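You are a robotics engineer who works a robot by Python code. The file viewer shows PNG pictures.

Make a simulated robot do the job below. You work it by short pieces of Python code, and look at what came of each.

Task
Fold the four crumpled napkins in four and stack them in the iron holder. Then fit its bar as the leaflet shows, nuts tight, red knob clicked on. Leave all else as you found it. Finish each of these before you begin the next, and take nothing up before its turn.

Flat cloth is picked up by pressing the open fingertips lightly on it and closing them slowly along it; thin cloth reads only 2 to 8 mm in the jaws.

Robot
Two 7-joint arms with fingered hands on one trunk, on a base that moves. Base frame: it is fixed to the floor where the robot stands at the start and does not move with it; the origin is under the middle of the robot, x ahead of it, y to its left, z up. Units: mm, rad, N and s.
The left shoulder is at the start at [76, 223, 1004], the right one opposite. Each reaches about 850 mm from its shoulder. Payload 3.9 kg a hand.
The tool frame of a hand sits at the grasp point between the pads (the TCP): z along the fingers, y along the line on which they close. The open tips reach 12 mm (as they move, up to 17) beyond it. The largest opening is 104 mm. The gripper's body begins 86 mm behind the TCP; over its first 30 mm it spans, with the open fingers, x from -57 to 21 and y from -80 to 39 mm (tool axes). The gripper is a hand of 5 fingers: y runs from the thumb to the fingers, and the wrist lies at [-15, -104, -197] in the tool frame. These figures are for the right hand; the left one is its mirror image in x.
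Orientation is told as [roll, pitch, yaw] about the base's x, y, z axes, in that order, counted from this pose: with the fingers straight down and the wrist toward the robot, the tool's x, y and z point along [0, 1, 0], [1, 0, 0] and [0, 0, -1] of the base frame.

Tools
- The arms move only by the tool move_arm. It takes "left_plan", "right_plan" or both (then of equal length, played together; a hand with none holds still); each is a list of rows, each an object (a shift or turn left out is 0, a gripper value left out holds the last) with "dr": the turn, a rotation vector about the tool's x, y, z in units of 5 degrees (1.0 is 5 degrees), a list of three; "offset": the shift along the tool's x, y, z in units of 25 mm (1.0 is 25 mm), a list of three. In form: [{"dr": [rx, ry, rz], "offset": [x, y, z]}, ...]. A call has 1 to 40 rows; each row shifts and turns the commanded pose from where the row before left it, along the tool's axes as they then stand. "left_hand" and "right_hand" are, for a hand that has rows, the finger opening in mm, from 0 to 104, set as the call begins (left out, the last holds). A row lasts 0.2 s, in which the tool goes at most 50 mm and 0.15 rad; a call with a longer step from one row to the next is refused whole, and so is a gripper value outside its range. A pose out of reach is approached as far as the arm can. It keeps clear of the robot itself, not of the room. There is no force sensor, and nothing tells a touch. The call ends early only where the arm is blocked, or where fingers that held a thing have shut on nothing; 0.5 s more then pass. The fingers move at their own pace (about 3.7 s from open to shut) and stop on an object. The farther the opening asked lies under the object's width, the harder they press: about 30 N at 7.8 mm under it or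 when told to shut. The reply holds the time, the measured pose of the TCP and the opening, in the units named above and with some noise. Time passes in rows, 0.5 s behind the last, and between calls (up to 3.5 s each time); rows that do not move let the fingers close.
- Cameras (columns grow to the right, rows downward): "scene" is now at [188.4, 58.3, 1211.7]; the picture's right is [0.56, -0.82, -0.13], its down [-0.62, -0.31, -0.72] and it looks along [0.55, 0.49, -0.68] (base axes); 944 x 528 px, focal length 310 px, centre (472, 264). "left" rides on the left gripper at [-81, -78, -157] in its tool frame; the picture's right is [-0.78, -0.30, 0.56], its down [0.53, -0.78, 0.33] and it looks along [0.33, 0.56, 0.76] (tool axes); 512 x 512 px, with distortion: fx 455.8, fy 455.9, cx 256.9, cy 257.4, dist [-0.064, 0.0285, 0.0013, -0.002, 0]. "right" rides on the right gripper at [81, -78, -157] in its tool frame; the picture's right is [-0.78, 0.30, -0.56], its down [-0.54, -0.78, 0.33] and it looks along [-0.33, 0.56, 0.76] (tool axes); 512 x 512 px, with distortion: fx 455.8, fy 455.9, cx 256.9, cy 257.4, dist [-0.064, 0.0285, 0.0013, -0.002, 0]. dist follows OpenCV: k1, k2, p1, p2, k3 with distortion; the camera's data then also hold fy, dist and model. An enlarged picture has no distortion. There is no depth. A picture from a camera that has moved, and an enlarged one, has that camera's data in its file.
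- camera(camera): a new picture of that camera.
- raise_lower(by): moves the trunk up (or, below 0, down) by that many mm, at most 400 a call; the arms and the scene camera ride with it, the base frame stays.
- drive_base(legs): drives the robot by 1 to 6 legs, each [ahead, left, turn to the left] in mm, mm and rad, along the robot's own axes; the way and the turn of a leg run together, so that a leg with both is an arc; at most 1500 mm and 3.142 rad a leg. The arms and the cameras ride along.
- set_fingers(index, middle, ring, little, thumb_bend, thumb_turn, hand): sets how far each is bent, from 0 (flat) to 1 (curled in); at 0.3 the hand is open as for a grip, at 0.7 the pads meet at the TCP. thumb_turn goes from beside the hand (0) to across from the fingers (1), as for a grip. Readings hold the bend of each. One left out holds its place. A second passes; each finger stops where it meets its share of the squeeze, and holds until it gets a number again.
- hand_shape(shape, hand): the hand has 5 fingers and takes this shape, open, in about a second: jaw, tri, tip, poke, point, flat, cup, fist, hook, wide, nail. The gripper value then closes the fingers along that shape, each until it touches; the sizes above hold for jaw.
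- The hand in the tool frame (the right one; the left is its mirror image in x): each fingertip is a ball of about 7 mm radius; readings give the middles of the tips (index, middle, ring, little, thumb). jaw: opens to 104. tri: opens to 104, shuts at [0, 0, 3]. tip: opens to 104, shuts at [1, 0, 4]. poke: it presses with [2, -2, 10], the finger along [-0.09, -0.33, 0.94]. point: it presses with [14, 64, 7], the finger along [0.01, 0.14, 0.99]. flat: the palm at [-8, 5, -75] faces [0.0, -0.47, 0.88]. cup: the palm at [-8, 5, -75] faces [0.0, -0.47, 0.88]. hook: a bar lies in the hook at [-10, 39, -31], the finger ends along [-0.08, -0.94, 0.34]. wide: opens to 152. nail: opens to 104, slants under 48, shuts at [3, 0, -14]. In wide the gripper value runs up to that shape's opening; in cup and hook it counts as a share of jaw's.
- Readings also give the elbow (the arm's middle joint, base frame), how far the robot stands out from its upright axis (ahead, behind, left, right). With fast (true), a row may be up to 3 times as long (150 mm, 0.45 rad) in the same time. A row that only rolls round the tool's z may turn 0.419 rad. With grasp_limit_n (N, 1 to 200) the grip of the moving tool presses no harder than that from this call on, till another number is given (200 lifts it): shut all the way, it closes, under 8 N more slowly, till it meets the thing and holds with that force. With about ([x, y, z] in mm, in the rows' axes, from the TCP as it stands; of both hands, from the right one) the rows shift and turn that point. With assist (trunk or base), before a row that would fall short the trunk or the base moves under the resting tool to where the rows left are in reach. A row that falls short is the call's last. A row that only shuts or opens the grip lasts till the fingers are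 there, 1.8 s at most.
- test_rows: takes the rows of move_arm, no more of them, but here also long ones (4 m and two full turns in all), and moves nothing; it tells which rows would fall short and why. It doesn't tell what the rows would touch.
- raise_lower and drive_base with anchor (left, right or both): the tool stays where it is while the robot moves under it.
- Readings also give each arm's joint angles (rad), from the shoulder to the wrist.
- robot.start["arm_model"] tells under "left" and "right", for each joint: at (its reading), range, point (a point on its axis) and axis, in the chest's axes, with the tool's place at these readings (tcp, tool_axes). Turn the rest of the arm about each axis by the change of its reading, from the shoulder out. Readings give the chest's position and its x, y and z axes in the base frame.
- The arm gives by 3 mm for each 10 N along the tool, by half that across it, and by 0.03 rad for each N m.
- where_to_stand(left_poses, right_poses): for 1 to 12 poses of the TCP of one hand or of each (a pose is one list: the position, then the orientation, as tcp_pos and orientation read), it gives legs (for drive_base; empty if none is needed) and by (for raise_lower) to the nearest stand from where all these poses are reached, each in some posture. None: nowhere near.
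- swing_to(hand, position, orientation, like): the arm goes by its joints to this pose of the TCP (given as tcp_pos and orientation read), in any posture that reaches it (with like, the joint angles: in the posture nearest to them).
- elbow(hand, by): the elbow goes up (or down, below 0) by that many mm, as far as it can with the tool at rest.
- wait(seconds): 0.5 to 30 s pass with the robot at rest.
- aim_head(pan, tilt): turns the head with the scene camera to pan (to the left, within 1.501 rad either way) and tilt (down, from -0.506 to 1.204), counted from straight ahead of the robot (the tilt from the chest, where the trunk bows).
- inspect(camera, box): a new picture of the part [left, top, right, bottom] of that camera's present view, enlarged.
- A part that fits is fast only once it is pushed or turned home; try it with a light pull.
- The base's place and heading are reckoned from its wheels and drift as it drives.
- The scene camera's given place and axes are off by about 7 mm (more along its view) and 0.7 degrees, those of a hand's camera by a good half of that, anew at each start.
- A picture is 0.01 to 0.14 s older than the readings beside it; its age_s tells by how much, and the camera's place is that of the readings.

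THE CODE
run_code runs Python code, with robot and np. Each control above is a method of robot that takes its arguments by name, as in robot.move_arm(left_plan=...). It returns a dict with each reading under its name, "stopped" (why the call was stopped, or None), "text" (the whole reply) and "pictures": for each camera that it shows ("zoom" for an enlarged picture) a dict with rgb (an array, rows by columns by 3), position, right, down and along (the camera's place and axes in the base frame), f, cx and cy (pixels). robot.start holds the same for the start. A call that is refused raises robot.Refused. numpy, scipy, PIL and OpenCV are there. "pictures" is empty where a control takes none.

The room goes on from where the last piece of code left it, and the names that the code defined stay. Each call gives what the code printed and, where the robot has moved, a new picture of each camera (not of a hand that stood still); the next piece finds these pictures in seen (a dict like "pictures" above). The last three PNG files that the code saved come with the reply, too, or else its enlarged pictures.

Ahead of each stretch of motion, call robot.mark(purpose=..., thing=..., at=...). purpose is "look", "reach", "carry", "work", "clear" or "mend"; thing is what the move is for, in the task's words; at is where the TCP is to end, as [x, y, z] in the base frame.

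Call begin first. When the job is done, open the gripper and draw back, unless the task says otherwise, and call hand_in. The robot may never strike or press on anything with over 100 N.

Request:
begin()

```text
The code runs in /workdir/runs/start0.
time_s: 0.0
left_tcp_pos: [431.1, 455.4, 1031.3]
left_orientation: [0.0, 0.0, -0.002]
left_width: 103.7
left_shape: jaw
left_bend: [0.3, 0.3, 0.3, 0.3, 0.3, 0.97]
left_fingertips: [[-5.5, 58.0, 3.2], [10.9, 58.6, 4.6], [28.4, 59.7, -0.3], [42.7, 57.0, -18.5], [0.6, -59.2, 2.1]]
left_joint angles: [0.564, 1.806, 0.232, 1.831, 1.765, -1.426, 0.307]
left_elbow: [68.0, 540.0, 1087.0]
right_tcp_pos: [432.2, 62.9, 974.4]
right_orientation: [0.0, 0.002, 0.0]
right_width: 103.7
right_shape: jaw
right_bend: [0.3, 0.3, 0.3, 0.3, 0.3, 0.97]
right_fingertips: [[6.1, 58.8, 2.6], [-11.1, 59.0, 3.7], [-28.3, 59.1, -0.9], [-43.5, 57.2, -18.8], [-0.3, -59.1, 2.1]]
right_joint angles: [2.297, 0.159, -1.471, 1.881, -1.693, 1.686, -1.433]
right_elbow: [363.0, -255.0, 1160.0]
trunk travel left (down, up): [-134.0, 257.0]
robot x, y, heading: [-1.3, 0.7, -0.003]
stands out: [510.0, 440.0, 610.0, 310.0]
chest position: [38.8, 2.3, 1012.3]
chest axes: [[0.9723, -0.0005, -0.2336], [0.0, 1.0, -0.0023], [0.2336, 0.0022, 0.9723]]
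head pan, tilt: [0.614, 0.56]
at 0 s; pictures: scene, right, left
```

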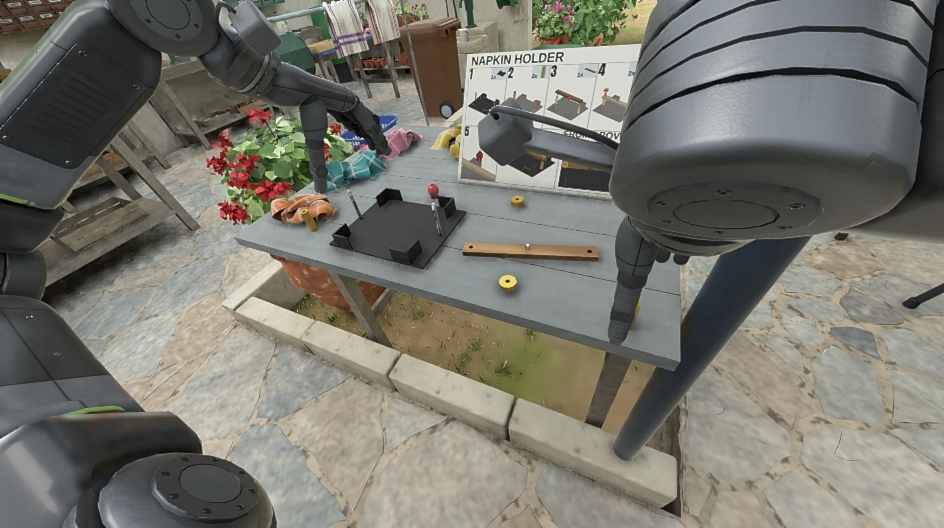

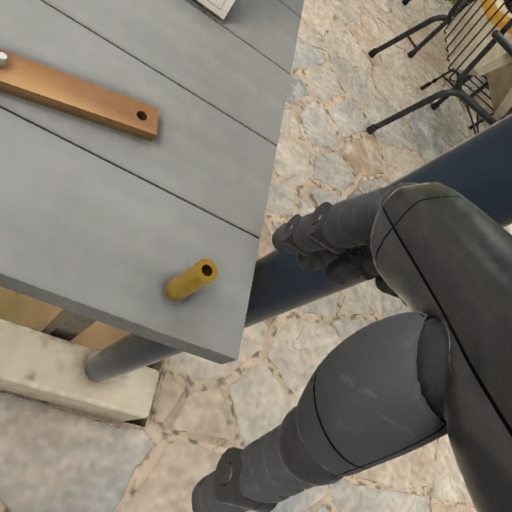

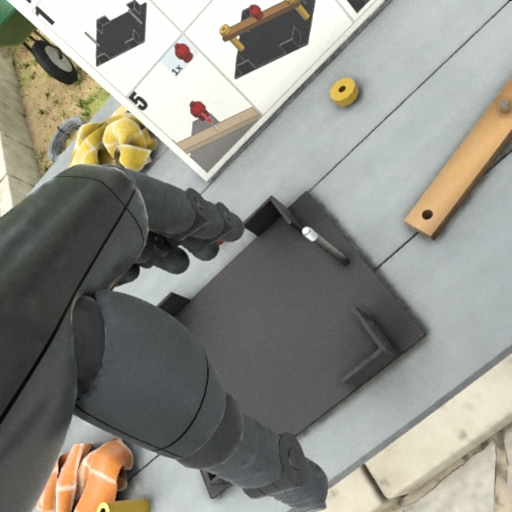

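```python
import json
s=robot.start
print(s.keys())
for k,v in s.items():
    if k not in('pictures','text'): print(k,v)
for k,p in s['pictures'].items():
    print(k,{a:b for a,b in p.items() if a!='rgb'})
print([m for m in dir(robot) if not m.startswith('_')])
r=robot.inspect(camera='scene',box=[450,35,650,200])
r=robot.inspect(camera='scene',box=[250,110,480,280])
r=robot.inspect(camera='left',box=[0,0,380,200])
```

```text
dict_keys(['stopped', 'text', 'time_s', 'left_tcp_pos', 'left_orientation', 'left_width', 'left_shape', 'left_bend', 'left_fingertips', 'left_joint angles', 'left_elbow', 'right_tcp_pos', 'right_orientation', 'right_width', 'right_shape', 'right_bend', 'right_fingertips', 'right_joint angles', 'right_elbow', 'trunk travel left (down, up)', 'robot x, y, heading', 'stands out', 'chest position', 'chest axes', 'head pan, tilt', 'pictures', 'arm_model'])
stopped None
time_s 0.0
left_tcp_pos [431.1, 455.4, 1031.3]
left_orientation [0.0, 0.0, -0.002]
left_width 103.7
left_shape jaw
left_bend [0.3, 0.3, 0.3, 0.3, 0.3, 0.97]
left_fingertips [[-5.5, 58.0, 3.2], [10.9, 58.6, 4.6], [28.4, 59.7, -0.3], [42.7, 57.0, -18.5], [0.6, -59.2, 2.1]]
left_joint angles [0.564, 1.806, 0.232, 1.831, 1.765, -1.426, 0.307]
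left_elbow [68.0, 540.0, 1087.0]
right_tcp_pos [432.2, 62.9, 974.4]
right_orientation [0.0, 0.002, 0.0]
right_width 103.7
right_shape jaw
right_bend [0.3, 0.3, 0.3, 0.3, 0.3, 0.97]
right_fingertips [[6.1, 58.8, 2.6], [-11.1, 59.0, 3.7], [-28.3, 59.1, -0.9], [-43.5, 57.2, -18.8], [-0.3, -59.1, 2.1]]
right_joint angles [2.297, 0.159, -1.471, 1.881, -1.693, 1.686, -1.433]
right_elbow [363.0, -255.0, 1160.0]
trunk travel left (down, up) [-134.0, 257.0]
robot x, y, heading [-1.3, 0.7, -0.003]
stands out [510.0, 440.0, 610.0, 310.0]
chest position [38.8, 2.3, 1012.3]
chest axes [[0.9723, -0.0005, -0.2336], [0.0, 1.0, -0.0023], [0.2336, 0.0022, 0.9723]]
head pan, tilt [0.614, 0.56]
arm_model {'left': {'at': [0.56444, 1.80729, 0.23265, 1.83015, 1.76505, -1.42611, 0.3077], 'range': [[-1.15192, 2.96706], [-0.40143, 2.56563], [-2.56563, 2.56563], [0.03491, 2.51327], [-2.86234, 2.86234], [-2.00713, 2.00713], [-3.00197, 3.00197]], 'point': [[38.4, 151.3, 0.7], [38.3, 220.8, 0.9], [25.9, 316.3, 20.5], [11.0, 538.0, 80.5], [80.9, 527.2, 149.6], [226.9, 465.0, 280.3], [269.4, 465.1, 245.4]], 'axis': [[0.0005, -1.0, -0.0022], [0.8441, -0.0007, 0.5362], [0.1261, -0.9717, -0.1999], [0.7017, 0.2298, -0.6744], [-0.7101, 0.3026, -0.6357], [-0.1924, -0.952, -0.2382], [-0.7726, -0.0027, 0.6349]], 'slides': [False, False, False, False, False, False, False], 'tcp': [374.8, 450.7, 113.1], 'tool_axes': [[0.0001, 1.0, 0.0044], [0.972, -0.0012, 0.2349], [0.2349, 0.0043, -0.972]]}, 'right': {'at': [2.29755, 0.159, -1.47201, 1.88129, -1.69349, 1.68546, -1.43309], 'range': [[-1.15192, 2.96706], [-0.40143, 2.56563], [-2.56563, 2.56563], [0.03491, 2.51327], [-2.86234, 2.86234], [-2.00713, 2.00713], [-3.00197, 3.00197]], 'point': [[38.5, -155.8, 0.0], [38.6, -225.3, -0.1], [111.0, -241.0, 64.4], [281.1, -257.9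, 218.6], [278.4, -159.7, 229.5], [242.1, 42.6, 223.6], [284.5, 42.8, 188.6]], 'axis': [[0.0005, -1.0, -0.0022], [0.6655, 0.002, -0.7464], [0.7371, -0.1594, 0.6567], [-0.6738, -0.0994, 0.7322], [-0.1763, 0.9839, -0.0287], [-0.6298, -0.1351, -0.7649], [0.7717, 0.0034, -0.6359]], 'slides': [False, False, False, False, False, False, False], 'tcp': [389.7, 58.4, 56.2], 'tool_axes': [[-0.0013, 1.0, 0.0038], [0.9723, 0.0003, 0.2336], [0.2336, 0.004, -0.9723]]}}
scene {'position': array([ 188.4,   58.3, 1211.7]), 'right': array([ 0.5602, -0.8177, -0.1327]), 'down': array([-0.6206, -0.3081, -0.7211]), 'along': array([ 0.5487,  0.4863, -0.68  ]), 'f': 309.9, 'cx': 472.0, 'cy': 264.0, 'age_s': 0.038}
right {'position': array([ 354.3,  144.1, 1131.8]), 'right': array([ 0.2967, -0.7751,  0.5579]), 'down': array([-0.777 , -0.5356, -0.3308]), 'along': array([ 0.5552, -0.3354, -0.7611]), 'f': 455.8, 'cx': 256.9, 'cy': 257.4, 'fy': 455.9, 'dist': array([-0.064 ,  0.0285,  0.0013, -0.002 ,  0.    ]), 'model': 'radial', 'age_s': 0.024}
left {'position': array([ 353.5,  374.1, 1189.3]), 'right': array([-0.2968, -0.7764, -0.5559]), 'down': array([-0.7759,  0.5354, -0.3336]), 'along': array([ 0.5566,  0.3324, -0.7613]), 'f': 455.8, 'cx': 256.9, 'cy': 257.4, 'fy': 455.9, 'dist': array([-0.064 ,  0.0285,  0.0013, -0.002 ,  0.    ]), 'model': 'radial', 'age_s': 0.028}
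['Refused', 'start']
at 0 s; pictures: 002_zoom.png, 003_zoom.png, 004_zoom.png
```

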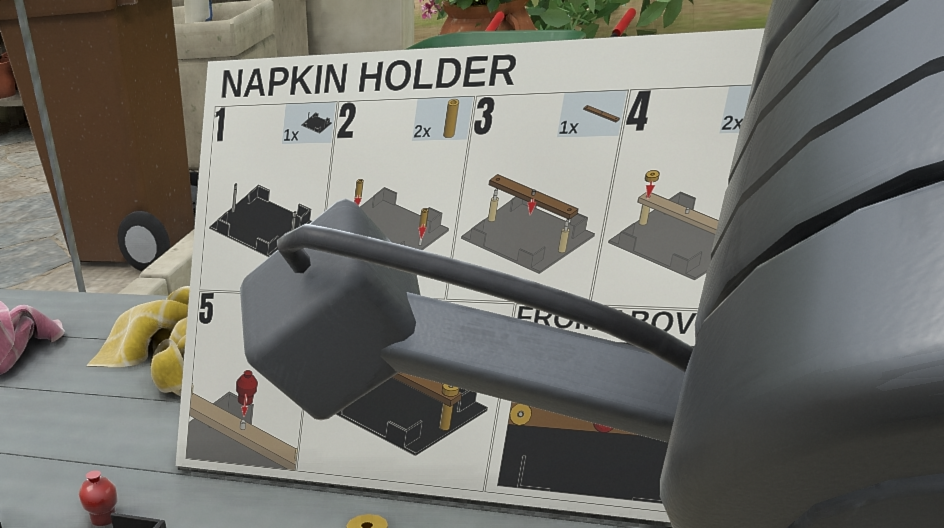

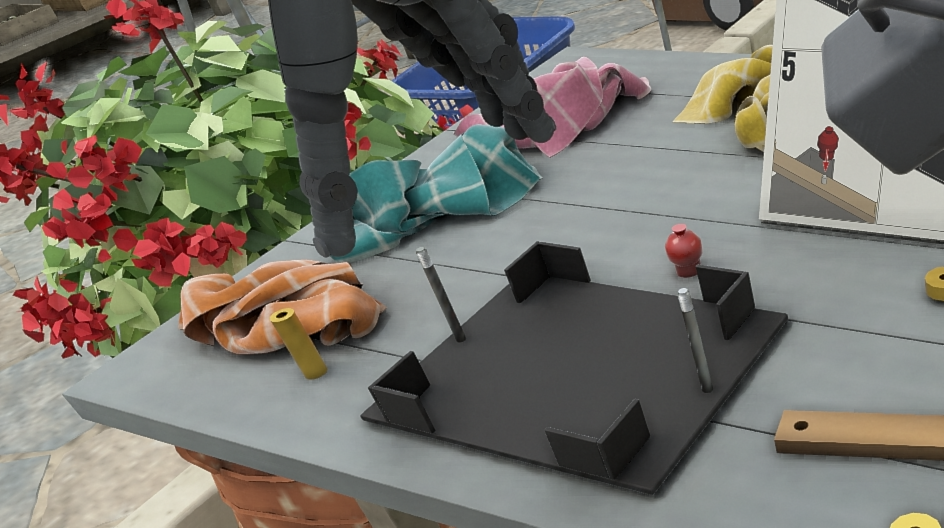

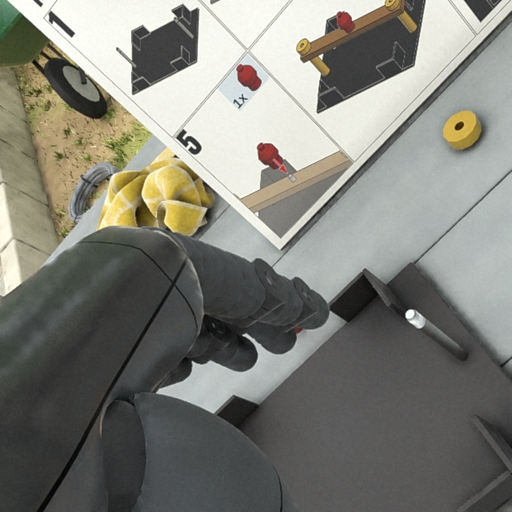

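```python
import numpy as np, cv2, os
from PIL import Image, ImageDraw
from scipy.spatial.transform import Rotation as Rot
np.set_printoptions(precision=3,suppress=True,linewidth=160)
def ray(p,u,v):
    fx=p['f']; fy=p.get('fy',fx)
    if p.get('dist') is not None:
        K=np.array([[fx,0,p['cx']],[0,fy,p['cy']],[0,0,1.]])
        x,y=cv2.undistortPoints(np.array([[[u,v]]],float),K,np.array(p['dist'],float)).ravel()
    else: x=(u-p['cx'])/fx; y=(v-p['cy'])/fy
    d=x*np.array(p['right'])+y*np.array(p['down'])+np.array(p['along'])
    return np.array(p['position'],float),d/np.linalg.norm(d)
def onz(p,u,v,z):
    o,d=ray(p,u,v); return o+d*(z-o[2])/d[2]
def proj(p,X):
    X=np.atleast_2d(np.array(X,float))-np.array(p['position'])
    c=np.stack([X@np.array(p['right']),X@np.array(p['down']),X@np.array(p['along'])],1)
    x=c[:,0]/c[:,2]; y=c[:,1]/c[:,2]
    if p.get('dist') is not None:
        k1,k2,p1,p2,k3=p['dist']; r2=x*x+y*y; f=1+k1*r2+k2*r2*r2
        x,y=x*f+2*p1*x*y+p2*(r2+2*x*x), y*f+p1*(r2+2*y*y)+2*p2*x*y
    return np.stack([p['f']*x+p['cx'],p.get('fy',p['f'])*y+p['cy']],1).squeeze()
def tri(*obs):
    A=np.zeros((3,3)); b=np.zeros(3); R=[ray(*o) for o in obs]
    for o,d in R:
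        M=np.eye(3)-np.outer(d,d); A+=M; b+=M@o
    X=np.linalg.solve(A,b)
    return X,[round(float(np.linalg.norm(np.cross(X-o,d))),1) for o,d in R]
P0=robot.start['pictures']; S,L,R_=P0['scene'],P0['left'],P0['right']
print('nut far',tri((S,517,199),(L,344,88)))
print('bar r hole',tri((S,590,251),(R_,141,116)))
print('bar l hole',tri((S,470,246),(L,427,214)))
print('corner',tri((S,679,362),(R_,238,358)))
print('rod top',tri((S,434,203),(L,307,232)))
print('holder corner',tri((S,423,268),(L,427,333)))
print('sleeve top',tri((S,303,211),(L,103,508)))
print(os.getcwd(),os.listdir('.'))
z=robot.inspect(camera='scene',box=[440,180,700,370])
print({a:b for a,b in z['pictures']['zoom'].items() if a!='rgb'})
```

```text
nut far (array([735.278, 365.895, 823.623]), [5.2, 5.2])
bar r hole (array([619.719, 158.091, 832.82 ]), [4.1, 4.1])
bar l hole (array([551.851, 371.19 , 820.359]), [5.3, 5.3])
corner (array([488.447,  -9.346, 809.12 ]), [6.4, 6.4])
rod top (array([560.191, 454.854, 892.407]), [2.5, 2.5])
holder corner (array([464.353, 423.429, 811.526]), [5.1, 5.1])
sleeve top (array([446.876, 770.829, 858.656]), [5.7, 5.7])
/workdir/runs/start0 ['now.json', '.link', '.new', '.mark', '.shown', 'printed.txt', 'pics']
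{'position': array([ 188.4,   58.3, 1211.7]), 'right': array([ 0.56 , -0.818, -0.133]), 'down': array([-0.621, -0.308, -0.721]), 'along': array([ 0.549,  0.486, -0.68 ]), 'f': 861.2, 'cx': 199.7, 'cy': 233.4, 'age_s': 0.038}
at 0 s; pictures: 005_zoom.png
```

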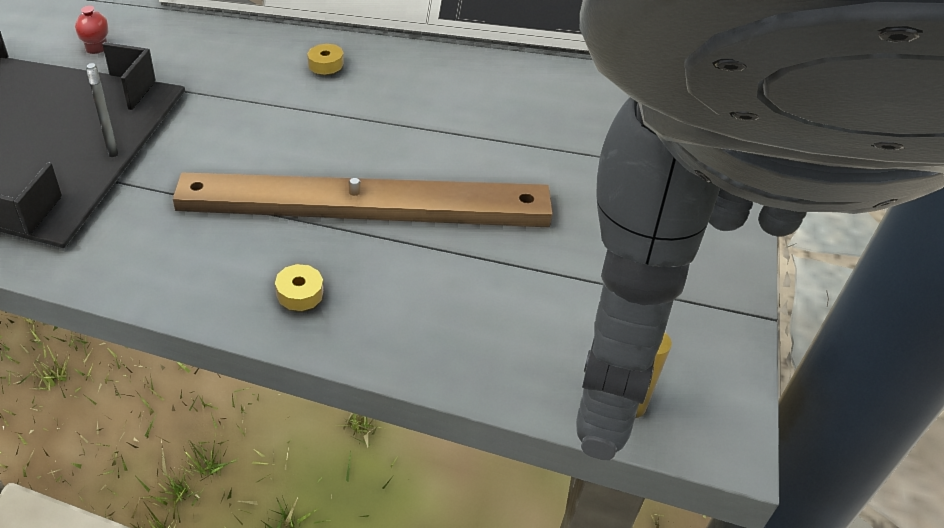

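```python
def topdown(p,x0,x1,y0,y1,z,s=1.0,grid=50,name=None,marks=()):
    # picture: up=+x, left=+y
    H=int((x1-x0)*s);W=int((y1-y0)*s)
    xs=x1-(np.arange(H)+.5)/s; ys=y1-(np.arange(W)+.5)/s
    X,Y=np.meshgrid(xs,ys,indexing='ij')
    Pts=np.stack([X.ravel(),Y.ravel(),np.full(X.size,z)],1)
    uv=proj(p,Pts)
    behind=((Pts-p['position'])@p['along'])<10
    uv[behind]=-100
    uv=uv.reshape(H,W,2).astype(np.float32)
    im=cv2.remap(np.ascontiguousarray(p['rgb']),uv[...,0],uv[...,1],cv2.INTER_CUBIC)
    if grid:
        ov=im.copy()
        for x in range(int(np.ceil(x0/grid))*grid,int(x1)+1,grid):
            r=int((x1-x)*s); cv2.line(ov,(0,r),(W,r),(255,255,255),1)
        for y in range(int(np.ceil(y0/grid))*grid,int(y1)+1,grid):
            c=int((y1-y)*s); cv2.line(ov,(c,0),(c,H),(255,255,255),1)
        im=cv2.addWeighted(ov,.25,im,.75,0)
        for x in range(int(np.ceil(x0/grid))*grid,int(x1)+1,grid):
            cv2.putText(im,str(x),(0,int((x1-x)*s)+4),cv2.FONT_HERSHEY_SIMPLEX,.4,(255,255,0),1,cv2.LINE_AA)
        for y in range(int(np.ceil(y0/grid))*grid,int(y1)+1,grid):
            cv2.putText(im,str(y),(int((y1-y)*s)-12,12),cv2.FONT_HERSHEY_SIMPLEX,.4,(255,255,0),1,cv2.LINE_AA)
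    for m in marks:
        cv2.circle(im,(int((y1-m[1])*s),int((x1-m[0])*s)),3,(255,0,0),1)
    if name: Image.fromarray(im).save(name)
    return im
topdown(S,350,1250,-100,1200,810,1.0,100,'map.png');
for nm,uv in dict(nl=(234,237),nr=(680,362),fl=(400,127),leafl=(457,181),leafr=(610,197)).items(): print(nm,onz(S,*uv,810))
```

```text
nl [322.914 947.927 810.   ]
nr [481.867  -6.142 810.   ]
fl [1030.861 1046.155  810.   ]
leafl [763.468 566.979 810.   ]
leafr [830.588 188.334 810.   ]
at 0 s; pictures: map.png
```

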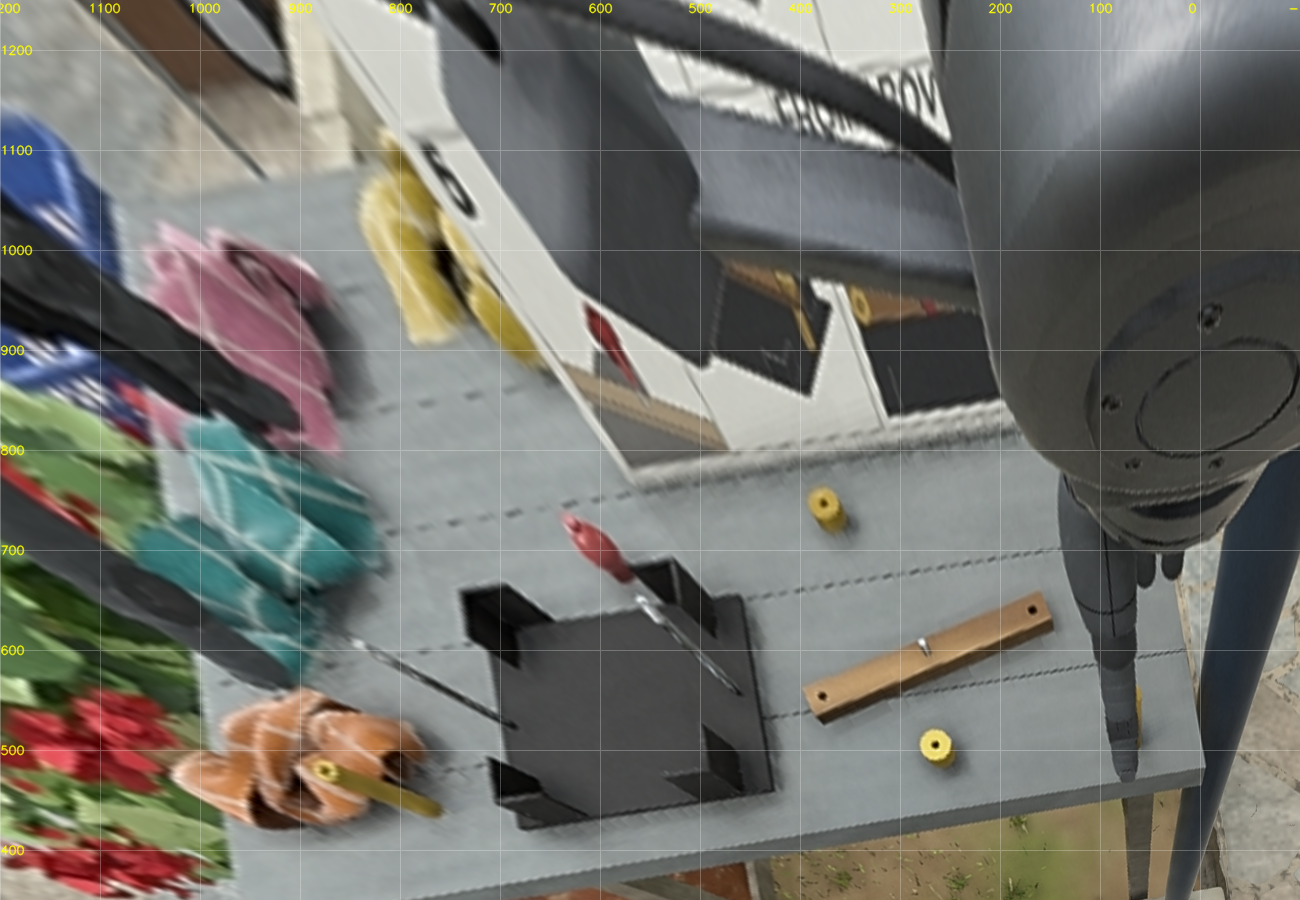

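```python
for nm,uv in dict(k_l=(236,315),k_m=(392,385),k_r=(672,505),pole=(622,455)).items(): print(nm,onz(S,*uv,0),onz(S,*uv,80))
for nm,uv in dict(k_top_m=(392,372),k_top_r=(672,493),k_top_l=(222,302)).items(): print(nm,onz(S,*uv,100),onz(S,*uv,150))
z=robot.inspect(camera='scene',box=[180,80,480,360])
z=robot.inspect(camera='scene',box=[260,170,400,250])
z=robot.inspect(camera='left',box=[0,400,130,512])
```

```text
k_l [ 223.062 1896.487    0.   ] [ 220.773 1775.125   80.   ]
k_m [399.789 812.385   0.   ] [385.833 762.598  80.   ]
k_r [ 579.031 -198.414    0.   ] [ 553.24  -181.465   80.   ]
pole [634.235 -43.005   0.   ] [604.799 -36.317  80.   ]
k_top_m [421.147 789.499 100.   ] [410.679 756.612 150.   ]
k_top_r [ 575.073 -172.079  100.   ] [ 557.682 -161.717  150.   ]
k_top_l [ 223.164 1921.024  100.   ] [ 221.601 1837.246  150.   ]
at 0 s; pictures: 006_zoom.png, 007_zoom.png, 008_zoom.png
```

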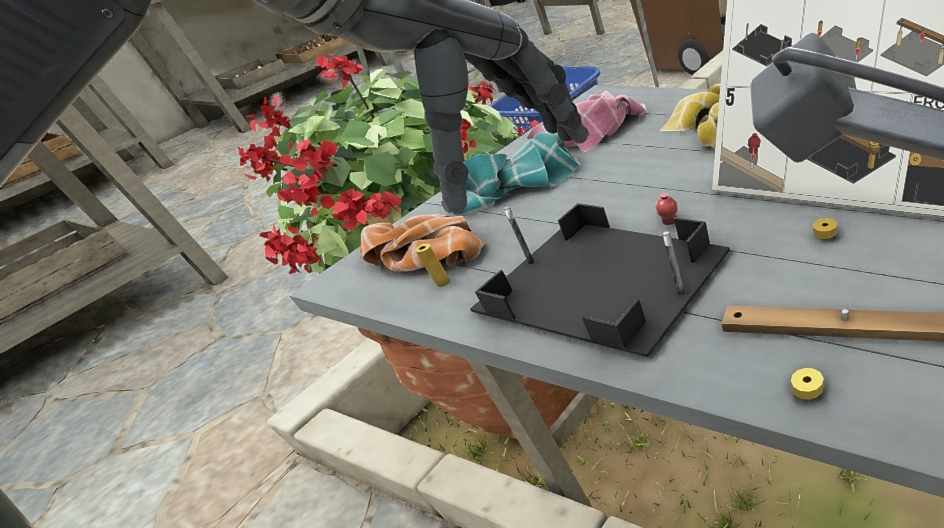

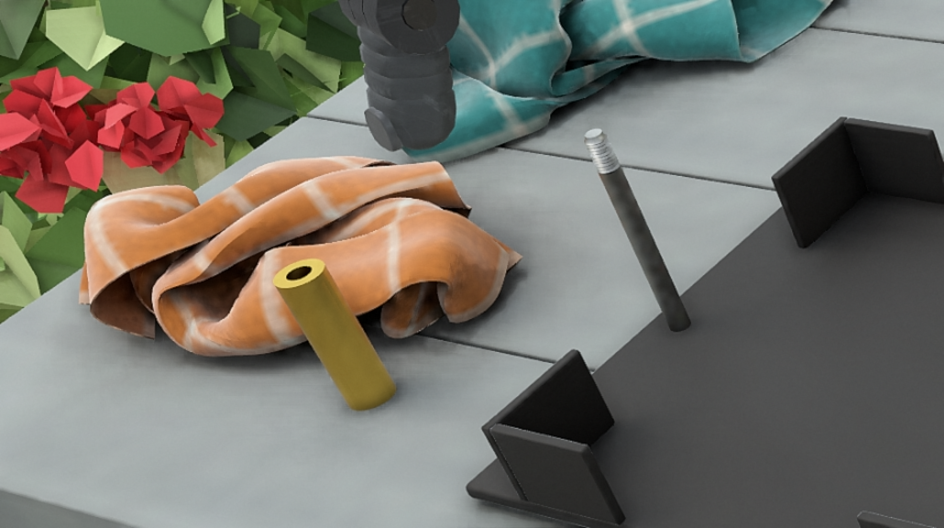

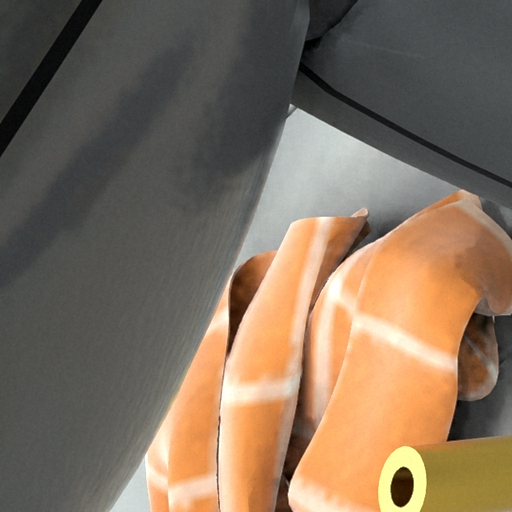

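```python
robot.mark(purpose='look',thing='floor and kerb before the table',at=[432,63,974])
r=robot.aim_head(pan=0.45,tilt=1.15)
print(r['text'])
```

```text
time_s: 1.4
left_tcp_pos: [431.3, 455.1, 1031.1]
left_orientation: [-0.002, 0.002, -0.002]
left_width: 103.7
left_shape: jaw
left_bend: [0.3, 0.3, 0.3, 0.3, 0.3, 0.97]
left_fingertips: [[-5.5, 58.0, 3.2], [10.9, 58.6, 4.6], [28.4, 59.7, -0.3], [42.7, 57.0, -18.5], [0.6, -59.2, 2.1]]
left_joint angles: [0.562, 1.808, 0.234, 1.829, 1.766, -1.424, 0.309]
left_elbow: [68.0, 540.0, 1087.0]
right_tcp_pos: [432.3, 63.2, 974.2]
right_orientation: [-0.002, 0.002, 0.0]
right_width: 103.7
right_shape: jaw
right_bend: [0.3, 0.3, 0.3, 0.3, 0.3, 0.97]
right_fingertips: [[6.1, 58.8, 2.6], [-11.1, 59.0, 3.7], [-28.3, 59.1, -0.9], [-43.5, 57.2, -18.8], [-0.3, -59.1, 2.1]]
right_joint angles: [2.297, 0.157, -1.473, 1.88, -1.693, 1.686, -1.435]
right_elbow: [363.0, -255.0, 1160.0]
trunk travel left (down, up): [-134.0, 257.0]
robot x, y, heading: [-1.3, 0.7, -0.003]
stands out: [510.0, 440.0, 610.0, 310.0]
chest position: [38.8, 2.3, 1012.3]
chest axes: [[0.9723, -0.0005, -0.2336], [0.0, 1.0, -0.0023], [0.2336, 0.0022, 0.9723]]
head pan, tilt: [0.45, 1.15]
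at 1 s; pictures: scene
```

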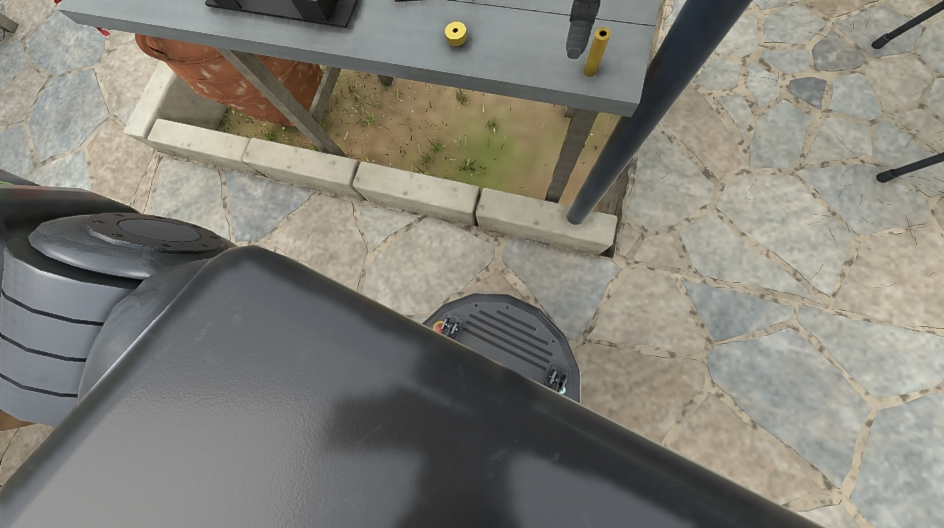

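```python
S1=seen['scene']
print({a:b for a,b in S1.items() if a!='rgb'})
for uv in [(440,308),(470,294),(510,296),(545,310),(570,345),(580,390)]:
    print(uv,[onz(S1,*uv,z)[:2] for z in (100,200,300)])
for uv in [(160,152),(355,200),(478,229),(612,258)]: print('kerb',onz(S1,*uv,0))
for uv in [(60,11),(639,104)]: print('table',onz(S1,*uv,810))
print(tri((S,679,362),(S1,639,104)))
print(tri((S,508,282),(S1,456,30)))
print('pole',onz(S1,575,218,100), onz(S1,575,218,130))
print(robot.where_to_stand(left_poses=[[900,900,830,0,-0.3,0.165],[500,850,830,0,0,0.165]],right_poses=[[930,720,830,0,-0.3,0.165],[550,570,830,0,0,0.165]]))
```

```text
{'position': array([ 155.5,   30.1, 1170. ]), 'right': array([ 0.424, -0.9  , -0.1  ]), 'down': array([-0.894, -0.398, -0.205]), 'along': array([ 0.145,  0.176, -0.974]), 'f': 309.9, 'cx': 472.0, 'cy': 264.0, 'age_s': 0.032}
(440, 308) [array([127.36 , 259.033]), array([129.99 , 237.637]), array([132.62 , 216.242])]
(470, 294) [array([215.099, 184.395]), array([209.529, 169.975]), array([203.959, 155.555])]
(510, 296) [array([266.221,  56.023]), array([255.874,  53.6  ]), array([245.526,  51.177])]
(545, 310) [array([271.765, -69.102]), array([260.899, -59.83 ]), array([250.033, -50.559])]
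(570, 345) [array([ 200.813, -185.027]), array([ 196.578, -164.922]), array([ 192.343, -144.816])]
(580, 390) [array([  85.572, -263.675]), array([  92.107, -236.22 ]), array([  98.643, -208.764])]
kerb [ 215.947 1824.773    0.   ]
kerb [377.171 812.908   0.   ]
kerb [467.237 279.977   0.   ]
kerb [ 562.815 -227.138    0.   ]
table [321.828 936.787 810.   ]
table [481.425 -10.407 810.   ]
(array([491.799,  -9.515, 797.123]), [2.5, 2.5])
(array([491.125, 252.026, 826.593]), [1.6, 1.6])
pole [613.671 -40.29  100.   ] [600.825 -38.316 130.   ]
{'stopped': None, 'text': 'legs: None\nby: None', 'legs': None, 'by': None, 'pictures': {}}
at 1 s; pictures: scene
```

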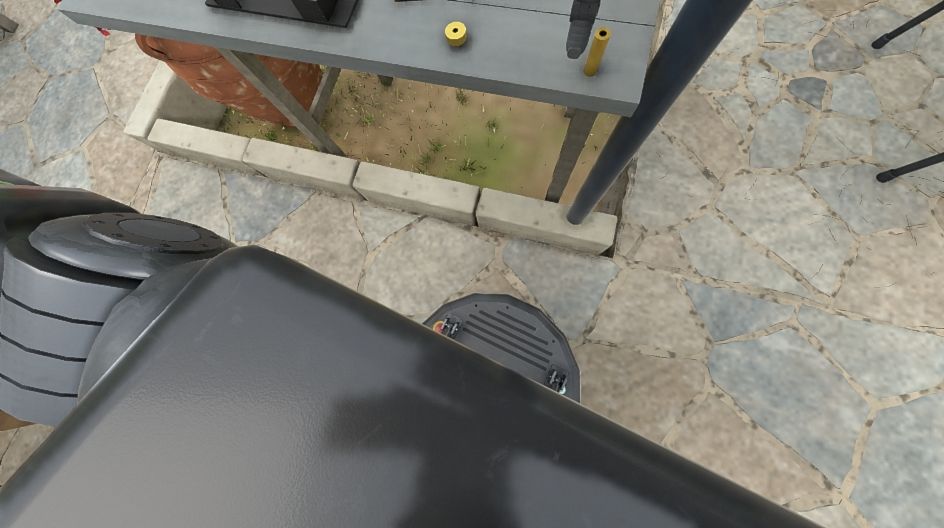

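```python
for uv in [(258,117),(232,212),(270,190),(215,160),(335,128),(360,122)]:
    o,d=ray(S,*uv); print(uv,[ (o+d*(y-o[1])/d[1]).round() for y in (1100,1300,1500,1700)])
print('pot base',onz(S,350,308,0),onz(S1,285,123,0),onz(S1,190,92,0))
AM=robot.start['arm_model']
R0=np.array([[0,1,0],[1,0,0],[0,0,-1.]]).T
def rpy2R(o): return Rot.from_euler('xyz',o).as_matrix()@R0
def R2rpy(R): return Rot.from_matrix(R@R0.T).as_euler('xyz')
def fk_chest(h,q):
    m=AM[h]; R=np.eye(3); t=np.zeros(3); pts=[];axs=[]
    for i in range(7):
        a=np.array(m['axis'][i]);a/=np.linalg.norm(a); p=np.array(m['point'][i])
        pts.append(R@p+t); axs.append(R@a)
        Ri=Rot.from_rotvec(a*(q[i]-m['at'][i])).as_matrix()
        t=R@(p-Ri@p)+t; R=R@Ri
    Rt=Rot.from_matrix(np.array(m['tool_axes']).T).as_matrix()
    return R@np.array(m['tcp'])+t, R@Rt, np.array(pts),np.array(axs)
def chest(st): return np.array(st['chest position']),np.array(st['chest axes']).T
def fk(h,q,ch):
    c,C=ch; p,R,pts,axs=fk_chest(h,q)
    return c+C@p, C@R, c+pts@C.T, axs@C.T
st=r
for h in('left','right'):
    p,R,pts,_=fk(h,st[h+'_joint angles'],chest(st)); print(h,p,R2rpy(R)); print(pts)
```

```text
(258, 117) [array([ 585., 1100.,  997.]), array([ 662., 1300.,  956.]), array([ 738., 1500.,  915.]), array([ 814., 1700.,  874.])]
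(232, 212) [array([ 383., 1100.,  806.]), array([ 421., 1300.,  728.]), array([ 458., 1500.,  650.]), array([ 495., 1700.,  572.])]
(270, 190) [array([ 505., 1100.,  810.]), array([ 565., 1300.,  733.]), array([ 626., 1500.,  656.]), array([ 687., 1700.,  579.])]
(215, 160) [array([ 429., 1100.,  942.]), array([ 475., 1300.,  890.]), array([ 521., 1500.,  839.]), array([ 567., 1700.,  787.])]
(335, 128) [array([ 796., 1100.,  889.]), array([ 913., 1300.,  827.]), array([1029., 1500.,  765.]), array([1146., 1700.,  703.])]
(360, 122) [array([ 900., 1100.,  871.]), array([1037., 1300.,  806.]), array([1173., 1500.,  741.]), array([1310., 1700.,  675.])]
pot base [ 586.772 1326.959    0.   ] [ 577.381 1313.956    0.   ] [ 543.919 1879.334    0.   ]
left [ 430.128  452.933 1033.816] [ 0.    -0.002 -0.   ]
[[  76.3    153.582 1003.662]
 [  76.249  223.083 1003.72 ]
 [  68.803  318.616 1025.537]
 [  68.416  540.408 1087.018]
 [ 152.575  529.79  1137.825]
 [ 325.197  467.939 1230.783]
 [ 358.405  467.893 1186.95 ]]
right [430.677  60.876 975.133] [-0.001  0.001  0.002]
[[  76.234 -153.519 1003.665]
 [  76.307 -223.02  1003.704]
 [ 161.822 -238.42  1049.508]
 [ 363.33  -254.605 1159.628]
 [ 363.243 -156.366 1170.515]
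 [ 326.536   45.935 1172.584]
 [ 359.531   45.958 1128.607]]
at 1 s; pictures: none, as the robot has not moved
```

```python
robot.mark(purpose='reach',thing='napkins (stand in front of them)',at=[480,845,974])
r=robot.drive_base(legs=[[0,0,0.168],[180,695,0]])
print(r['stopped'],r['robot x, y, heading'])
r=robot.aim_head(pan=0.0,tilt=0.55)
print(r['text'])
```

```text
None [57.3, 707.5, 0.182]
time_s: 7.8
left_tcp_pos: [398.9, 1234.3, 1031.4]
left_orientation: [-0.002, 0.002, 0.18]
left_width: 103.7
left_shape: jaw
left_bend: [0.3, 0.3, 0.3, 0.3, 0.3, 0.97]
left_fingertips: [[-5.5, 58.0, 3.2], [10.9, 58.6, 4.6], [28.4, 59.7, -0.3], [42.7, 57.0, -18.5], [0.6, -59.2, 2.1]]
left_joint angles: [0.564, 1.808, 0.232, 1.829, 1.766, -1.426, 0.307]
left_elbow: [27.0, 1252.0, 1087.1]
right_tcp_pos: [470.9, 847.9, 974.4]
right_orientation: [-0.002, 0.002, 0.182]
right_width: 103.7
right_shape: jaw
right_bend: [0.3, 0.3, 0.3, 0.3, 0.3, 0.97]
right_fingertips: [[6.1, 58.8, 2.6], [-11.1, 59.0, 3.7], [-28.3, 59.1, -0.9], [-43.5, 57.2, -18.8], [-0.3, -59.1, 2.1]]
right_joint angles: [2.297, 0.161, -1.471, 1.881, -1.693, 1.686, -1.433]
right_elbow: [460.0, 523.0, 1160.0]
trunk travel left (down, up): [-134.0, 257.0]
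robot x, y, heading: [57.3, 707.6, 0.182]
stands out: [510.0, 440.0, 610.0, 310.0]
chest position: [95.0, 717.7, 1012.3]
chest axes: [[0.9565, 0.1749, -0.2336], [-0.1804, 0.9836, -0.0023], [0.2294, 0.0443, 0.9723]]
head pan, tilt: [0.002, 0.552]
at 8 s; pictures: scene, right, left
```

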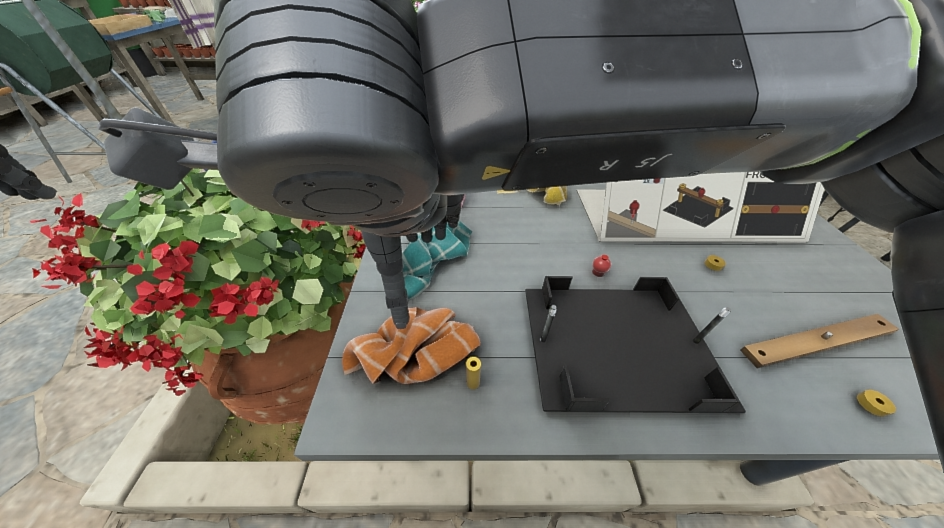

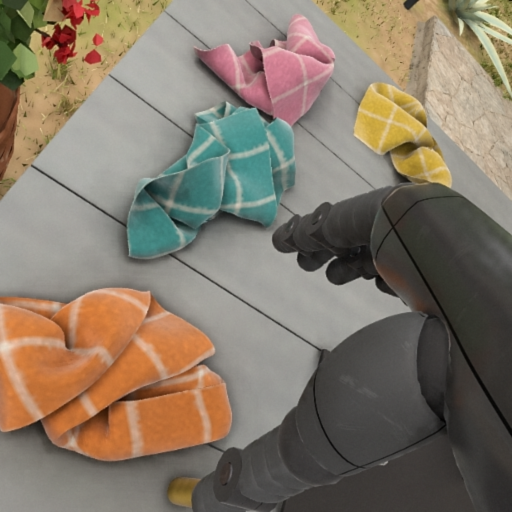

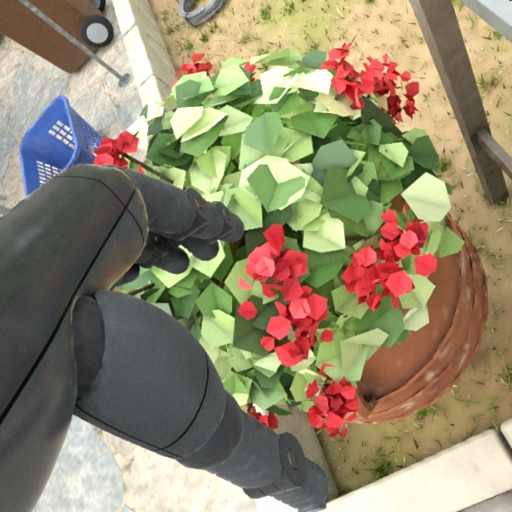

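```python
import pickle
# working frame W: robot pose at this stand
class Fr:
    def __init__(s,x,y,th): s.t=np.array([x,y,0.]); s.R=Rot.from_euler('z',th).as_matrix(); s.th=th
    def toW(s,p): return (np.array(p,float)-s.t)@s.R
    def toB(s,p): return np.array(p,float)@s.R.T+s.t
    def pic(s,p):
        q=dict(p); q['position']=s.toW(p['position'])
        for k in('right','down','along'): q[k]=np.array(p[k])@s.R
        return q
F=Fr(57.3,707.6,0.182)
ST=r
def cam(c): return F.pic(robot.camera(camera=c)['pictures'][c])
def zoom(c,box): return F.pic(robot.inspect(camera=c,box=[int(b) for b in box])['pictures']['zoom'])
def save(p,name):
    Image.fromarray(p['rgb'] if isinstance(p,dict) else p).save(name)
A={k:F.pic(v) for k,v in seen.items()}
zO=zoom('right',[0,240,260,500]); zT=zoom('right',[110,0,350,270]); zH=zoom('scene',[510,245,770,425])
print(A['scene']['position'],A['right']['position'])
print('sleeve top',tri((A['scene'],474,361),(F.pic(S),303,211)))
```

```text
[ 206.066    3.663 1208.6  ] [ 354.513  144.521 1131.8  ]
sleeve top (array([391.432,   0.246, 856.727]), [1.8, 1.8])
at 8 s; pictures: 016_zoom.png, 017_zoom.png, 018_zoom.png
```

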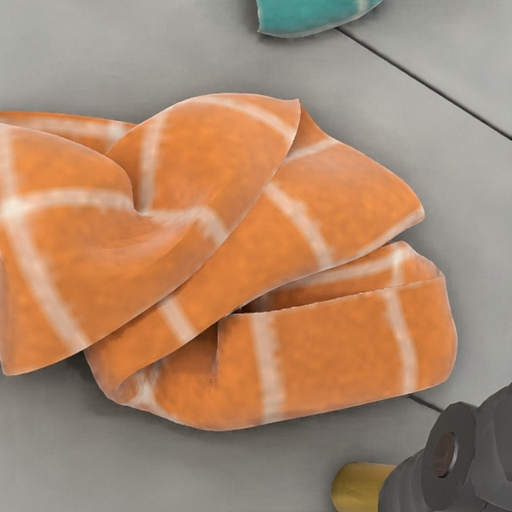

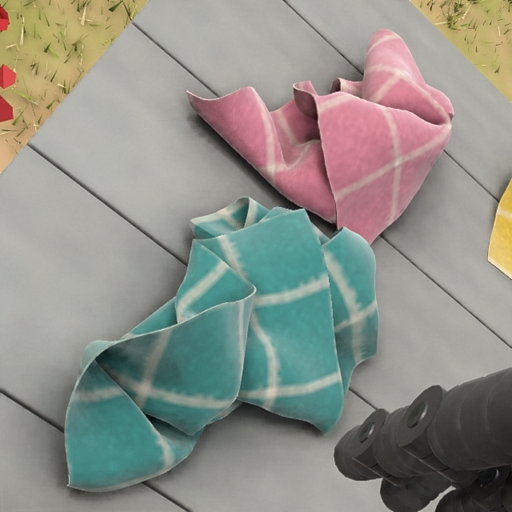

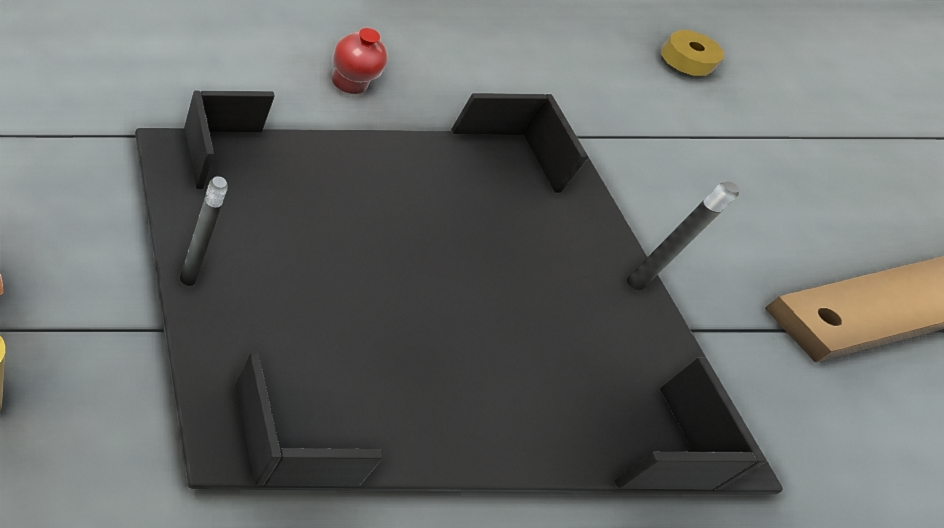

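```python
S0w=F.pic(S); L0w=F.pic(L); R0w=F.pic(R_)
print('rodR top',tri((zH,728,188),(S0w,434,203),(L0w,307,232)))
print('holder NR',tri((zH,782,490),(S0w,423,268),(L0w,427,333)))
print('holder FL (scene/right)',tri((zH,136,129),(A['right'],323,350)))
print('table NL',tri((A['scene'],296,455),(S0w,234,237)))
print('seam at left edge 1',tri((A['scene'],350,291),(A['right'],32,166)))
print('sleeve foot',tri((A['scene'],474,385),(A['right'],176,491)))
for z in (810,):
  for nm,uv in dict(FL=(136,129),NL=(188,487),NR=(782,490),bFL=(210,131),bFR=(527,134),bNLout=(258,486),bNRout=(722,488),rodL=(188,280),rodR=(637,284),bFLend=(262,131),bFRend=(454,133),bFLside=(201,187),bFRside=(558,191),bNLside=(238,385),bNRside=(662,389)).items(): print(nm,onz(zH,*uv,z+4))
for nm,uv in dict(tFL=(201,96),tFR=(546,98),tNL=(281,450),tNR=(752,452)).items(): print(nm,[onz(zH,*uv,z)[:2] for z in (840,845,850)])
topdown(A['scene'],280,900,-600,300,810,1.4,50,'map.png');
topdown(A['right'],350,1000,-200,300,825,1.6,50,'map2.png');
```

```text
rodR top (array([ 455.168, -334.857,  882.438]), [5.4, 3.8, 5.6])
holder NR (array([ 353.468, -348.09 ,  799.555]), [4.4, 5.2, 7.9])
holder FL (scene/right) (array([533.567, -84.014, 824.55 ]), [1.3, 1.3])
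table NL (array([305.384, 203.049, 803.268]), [4.2, 4.2])
seam at left edge 1 (array([527.024, 196.066, 828.658]), [3.3, 3.3])
sleeve foot (array([382.327,  -1.215, 810.708]), [2.9, 2.9])
FL [540.871 -85.752 814.   ]
NL [346.123 -83.871 814.   ]
NR [ 345.321 -330.765  814.   ]
bFL [ 539.496 -127.507  814.   ]
bFR [ 537.736 -306.392  814.   ]
bNLout [ 346.569 -113.109  814.   ]
bNRout [ 346.079 -306.239  814.   ]
rodL [443.796 -99.616 814.   ]
rodR [ 442.025 -319.773  814.   ]
bFLend [ 539.57  -156.983  814.   ]
bFRend [ 538.368 -265.35   814.   ]
bFLside [ 500.318 -115.697  814.   ]
bFRside [ 498.125 -306.147  814.   ]
bNLside [ 390.22  -113.508  814.   ]
bNRside [ 388.699 -303.813  814.   ]
tFL [array([ 542.566, -118.39 ]), array([ 538.001, -116.735]), array([ 533.437, -115.079])]
tFR [array([ 541.585, -307.291]), array([ 537.034, -303.073]), array([ 532.483, -298.855])]
tNL [array([ 351.142, -117.596]), array([ 349.174, -115.951]), array([ 347.206, -114.307])]
tNR [array([ 350.668, -305.777]), array([ 348.706, -301.579]), array([ 346.745, -297.382])]
at 8 s; pictures: map.png, map2.png
```

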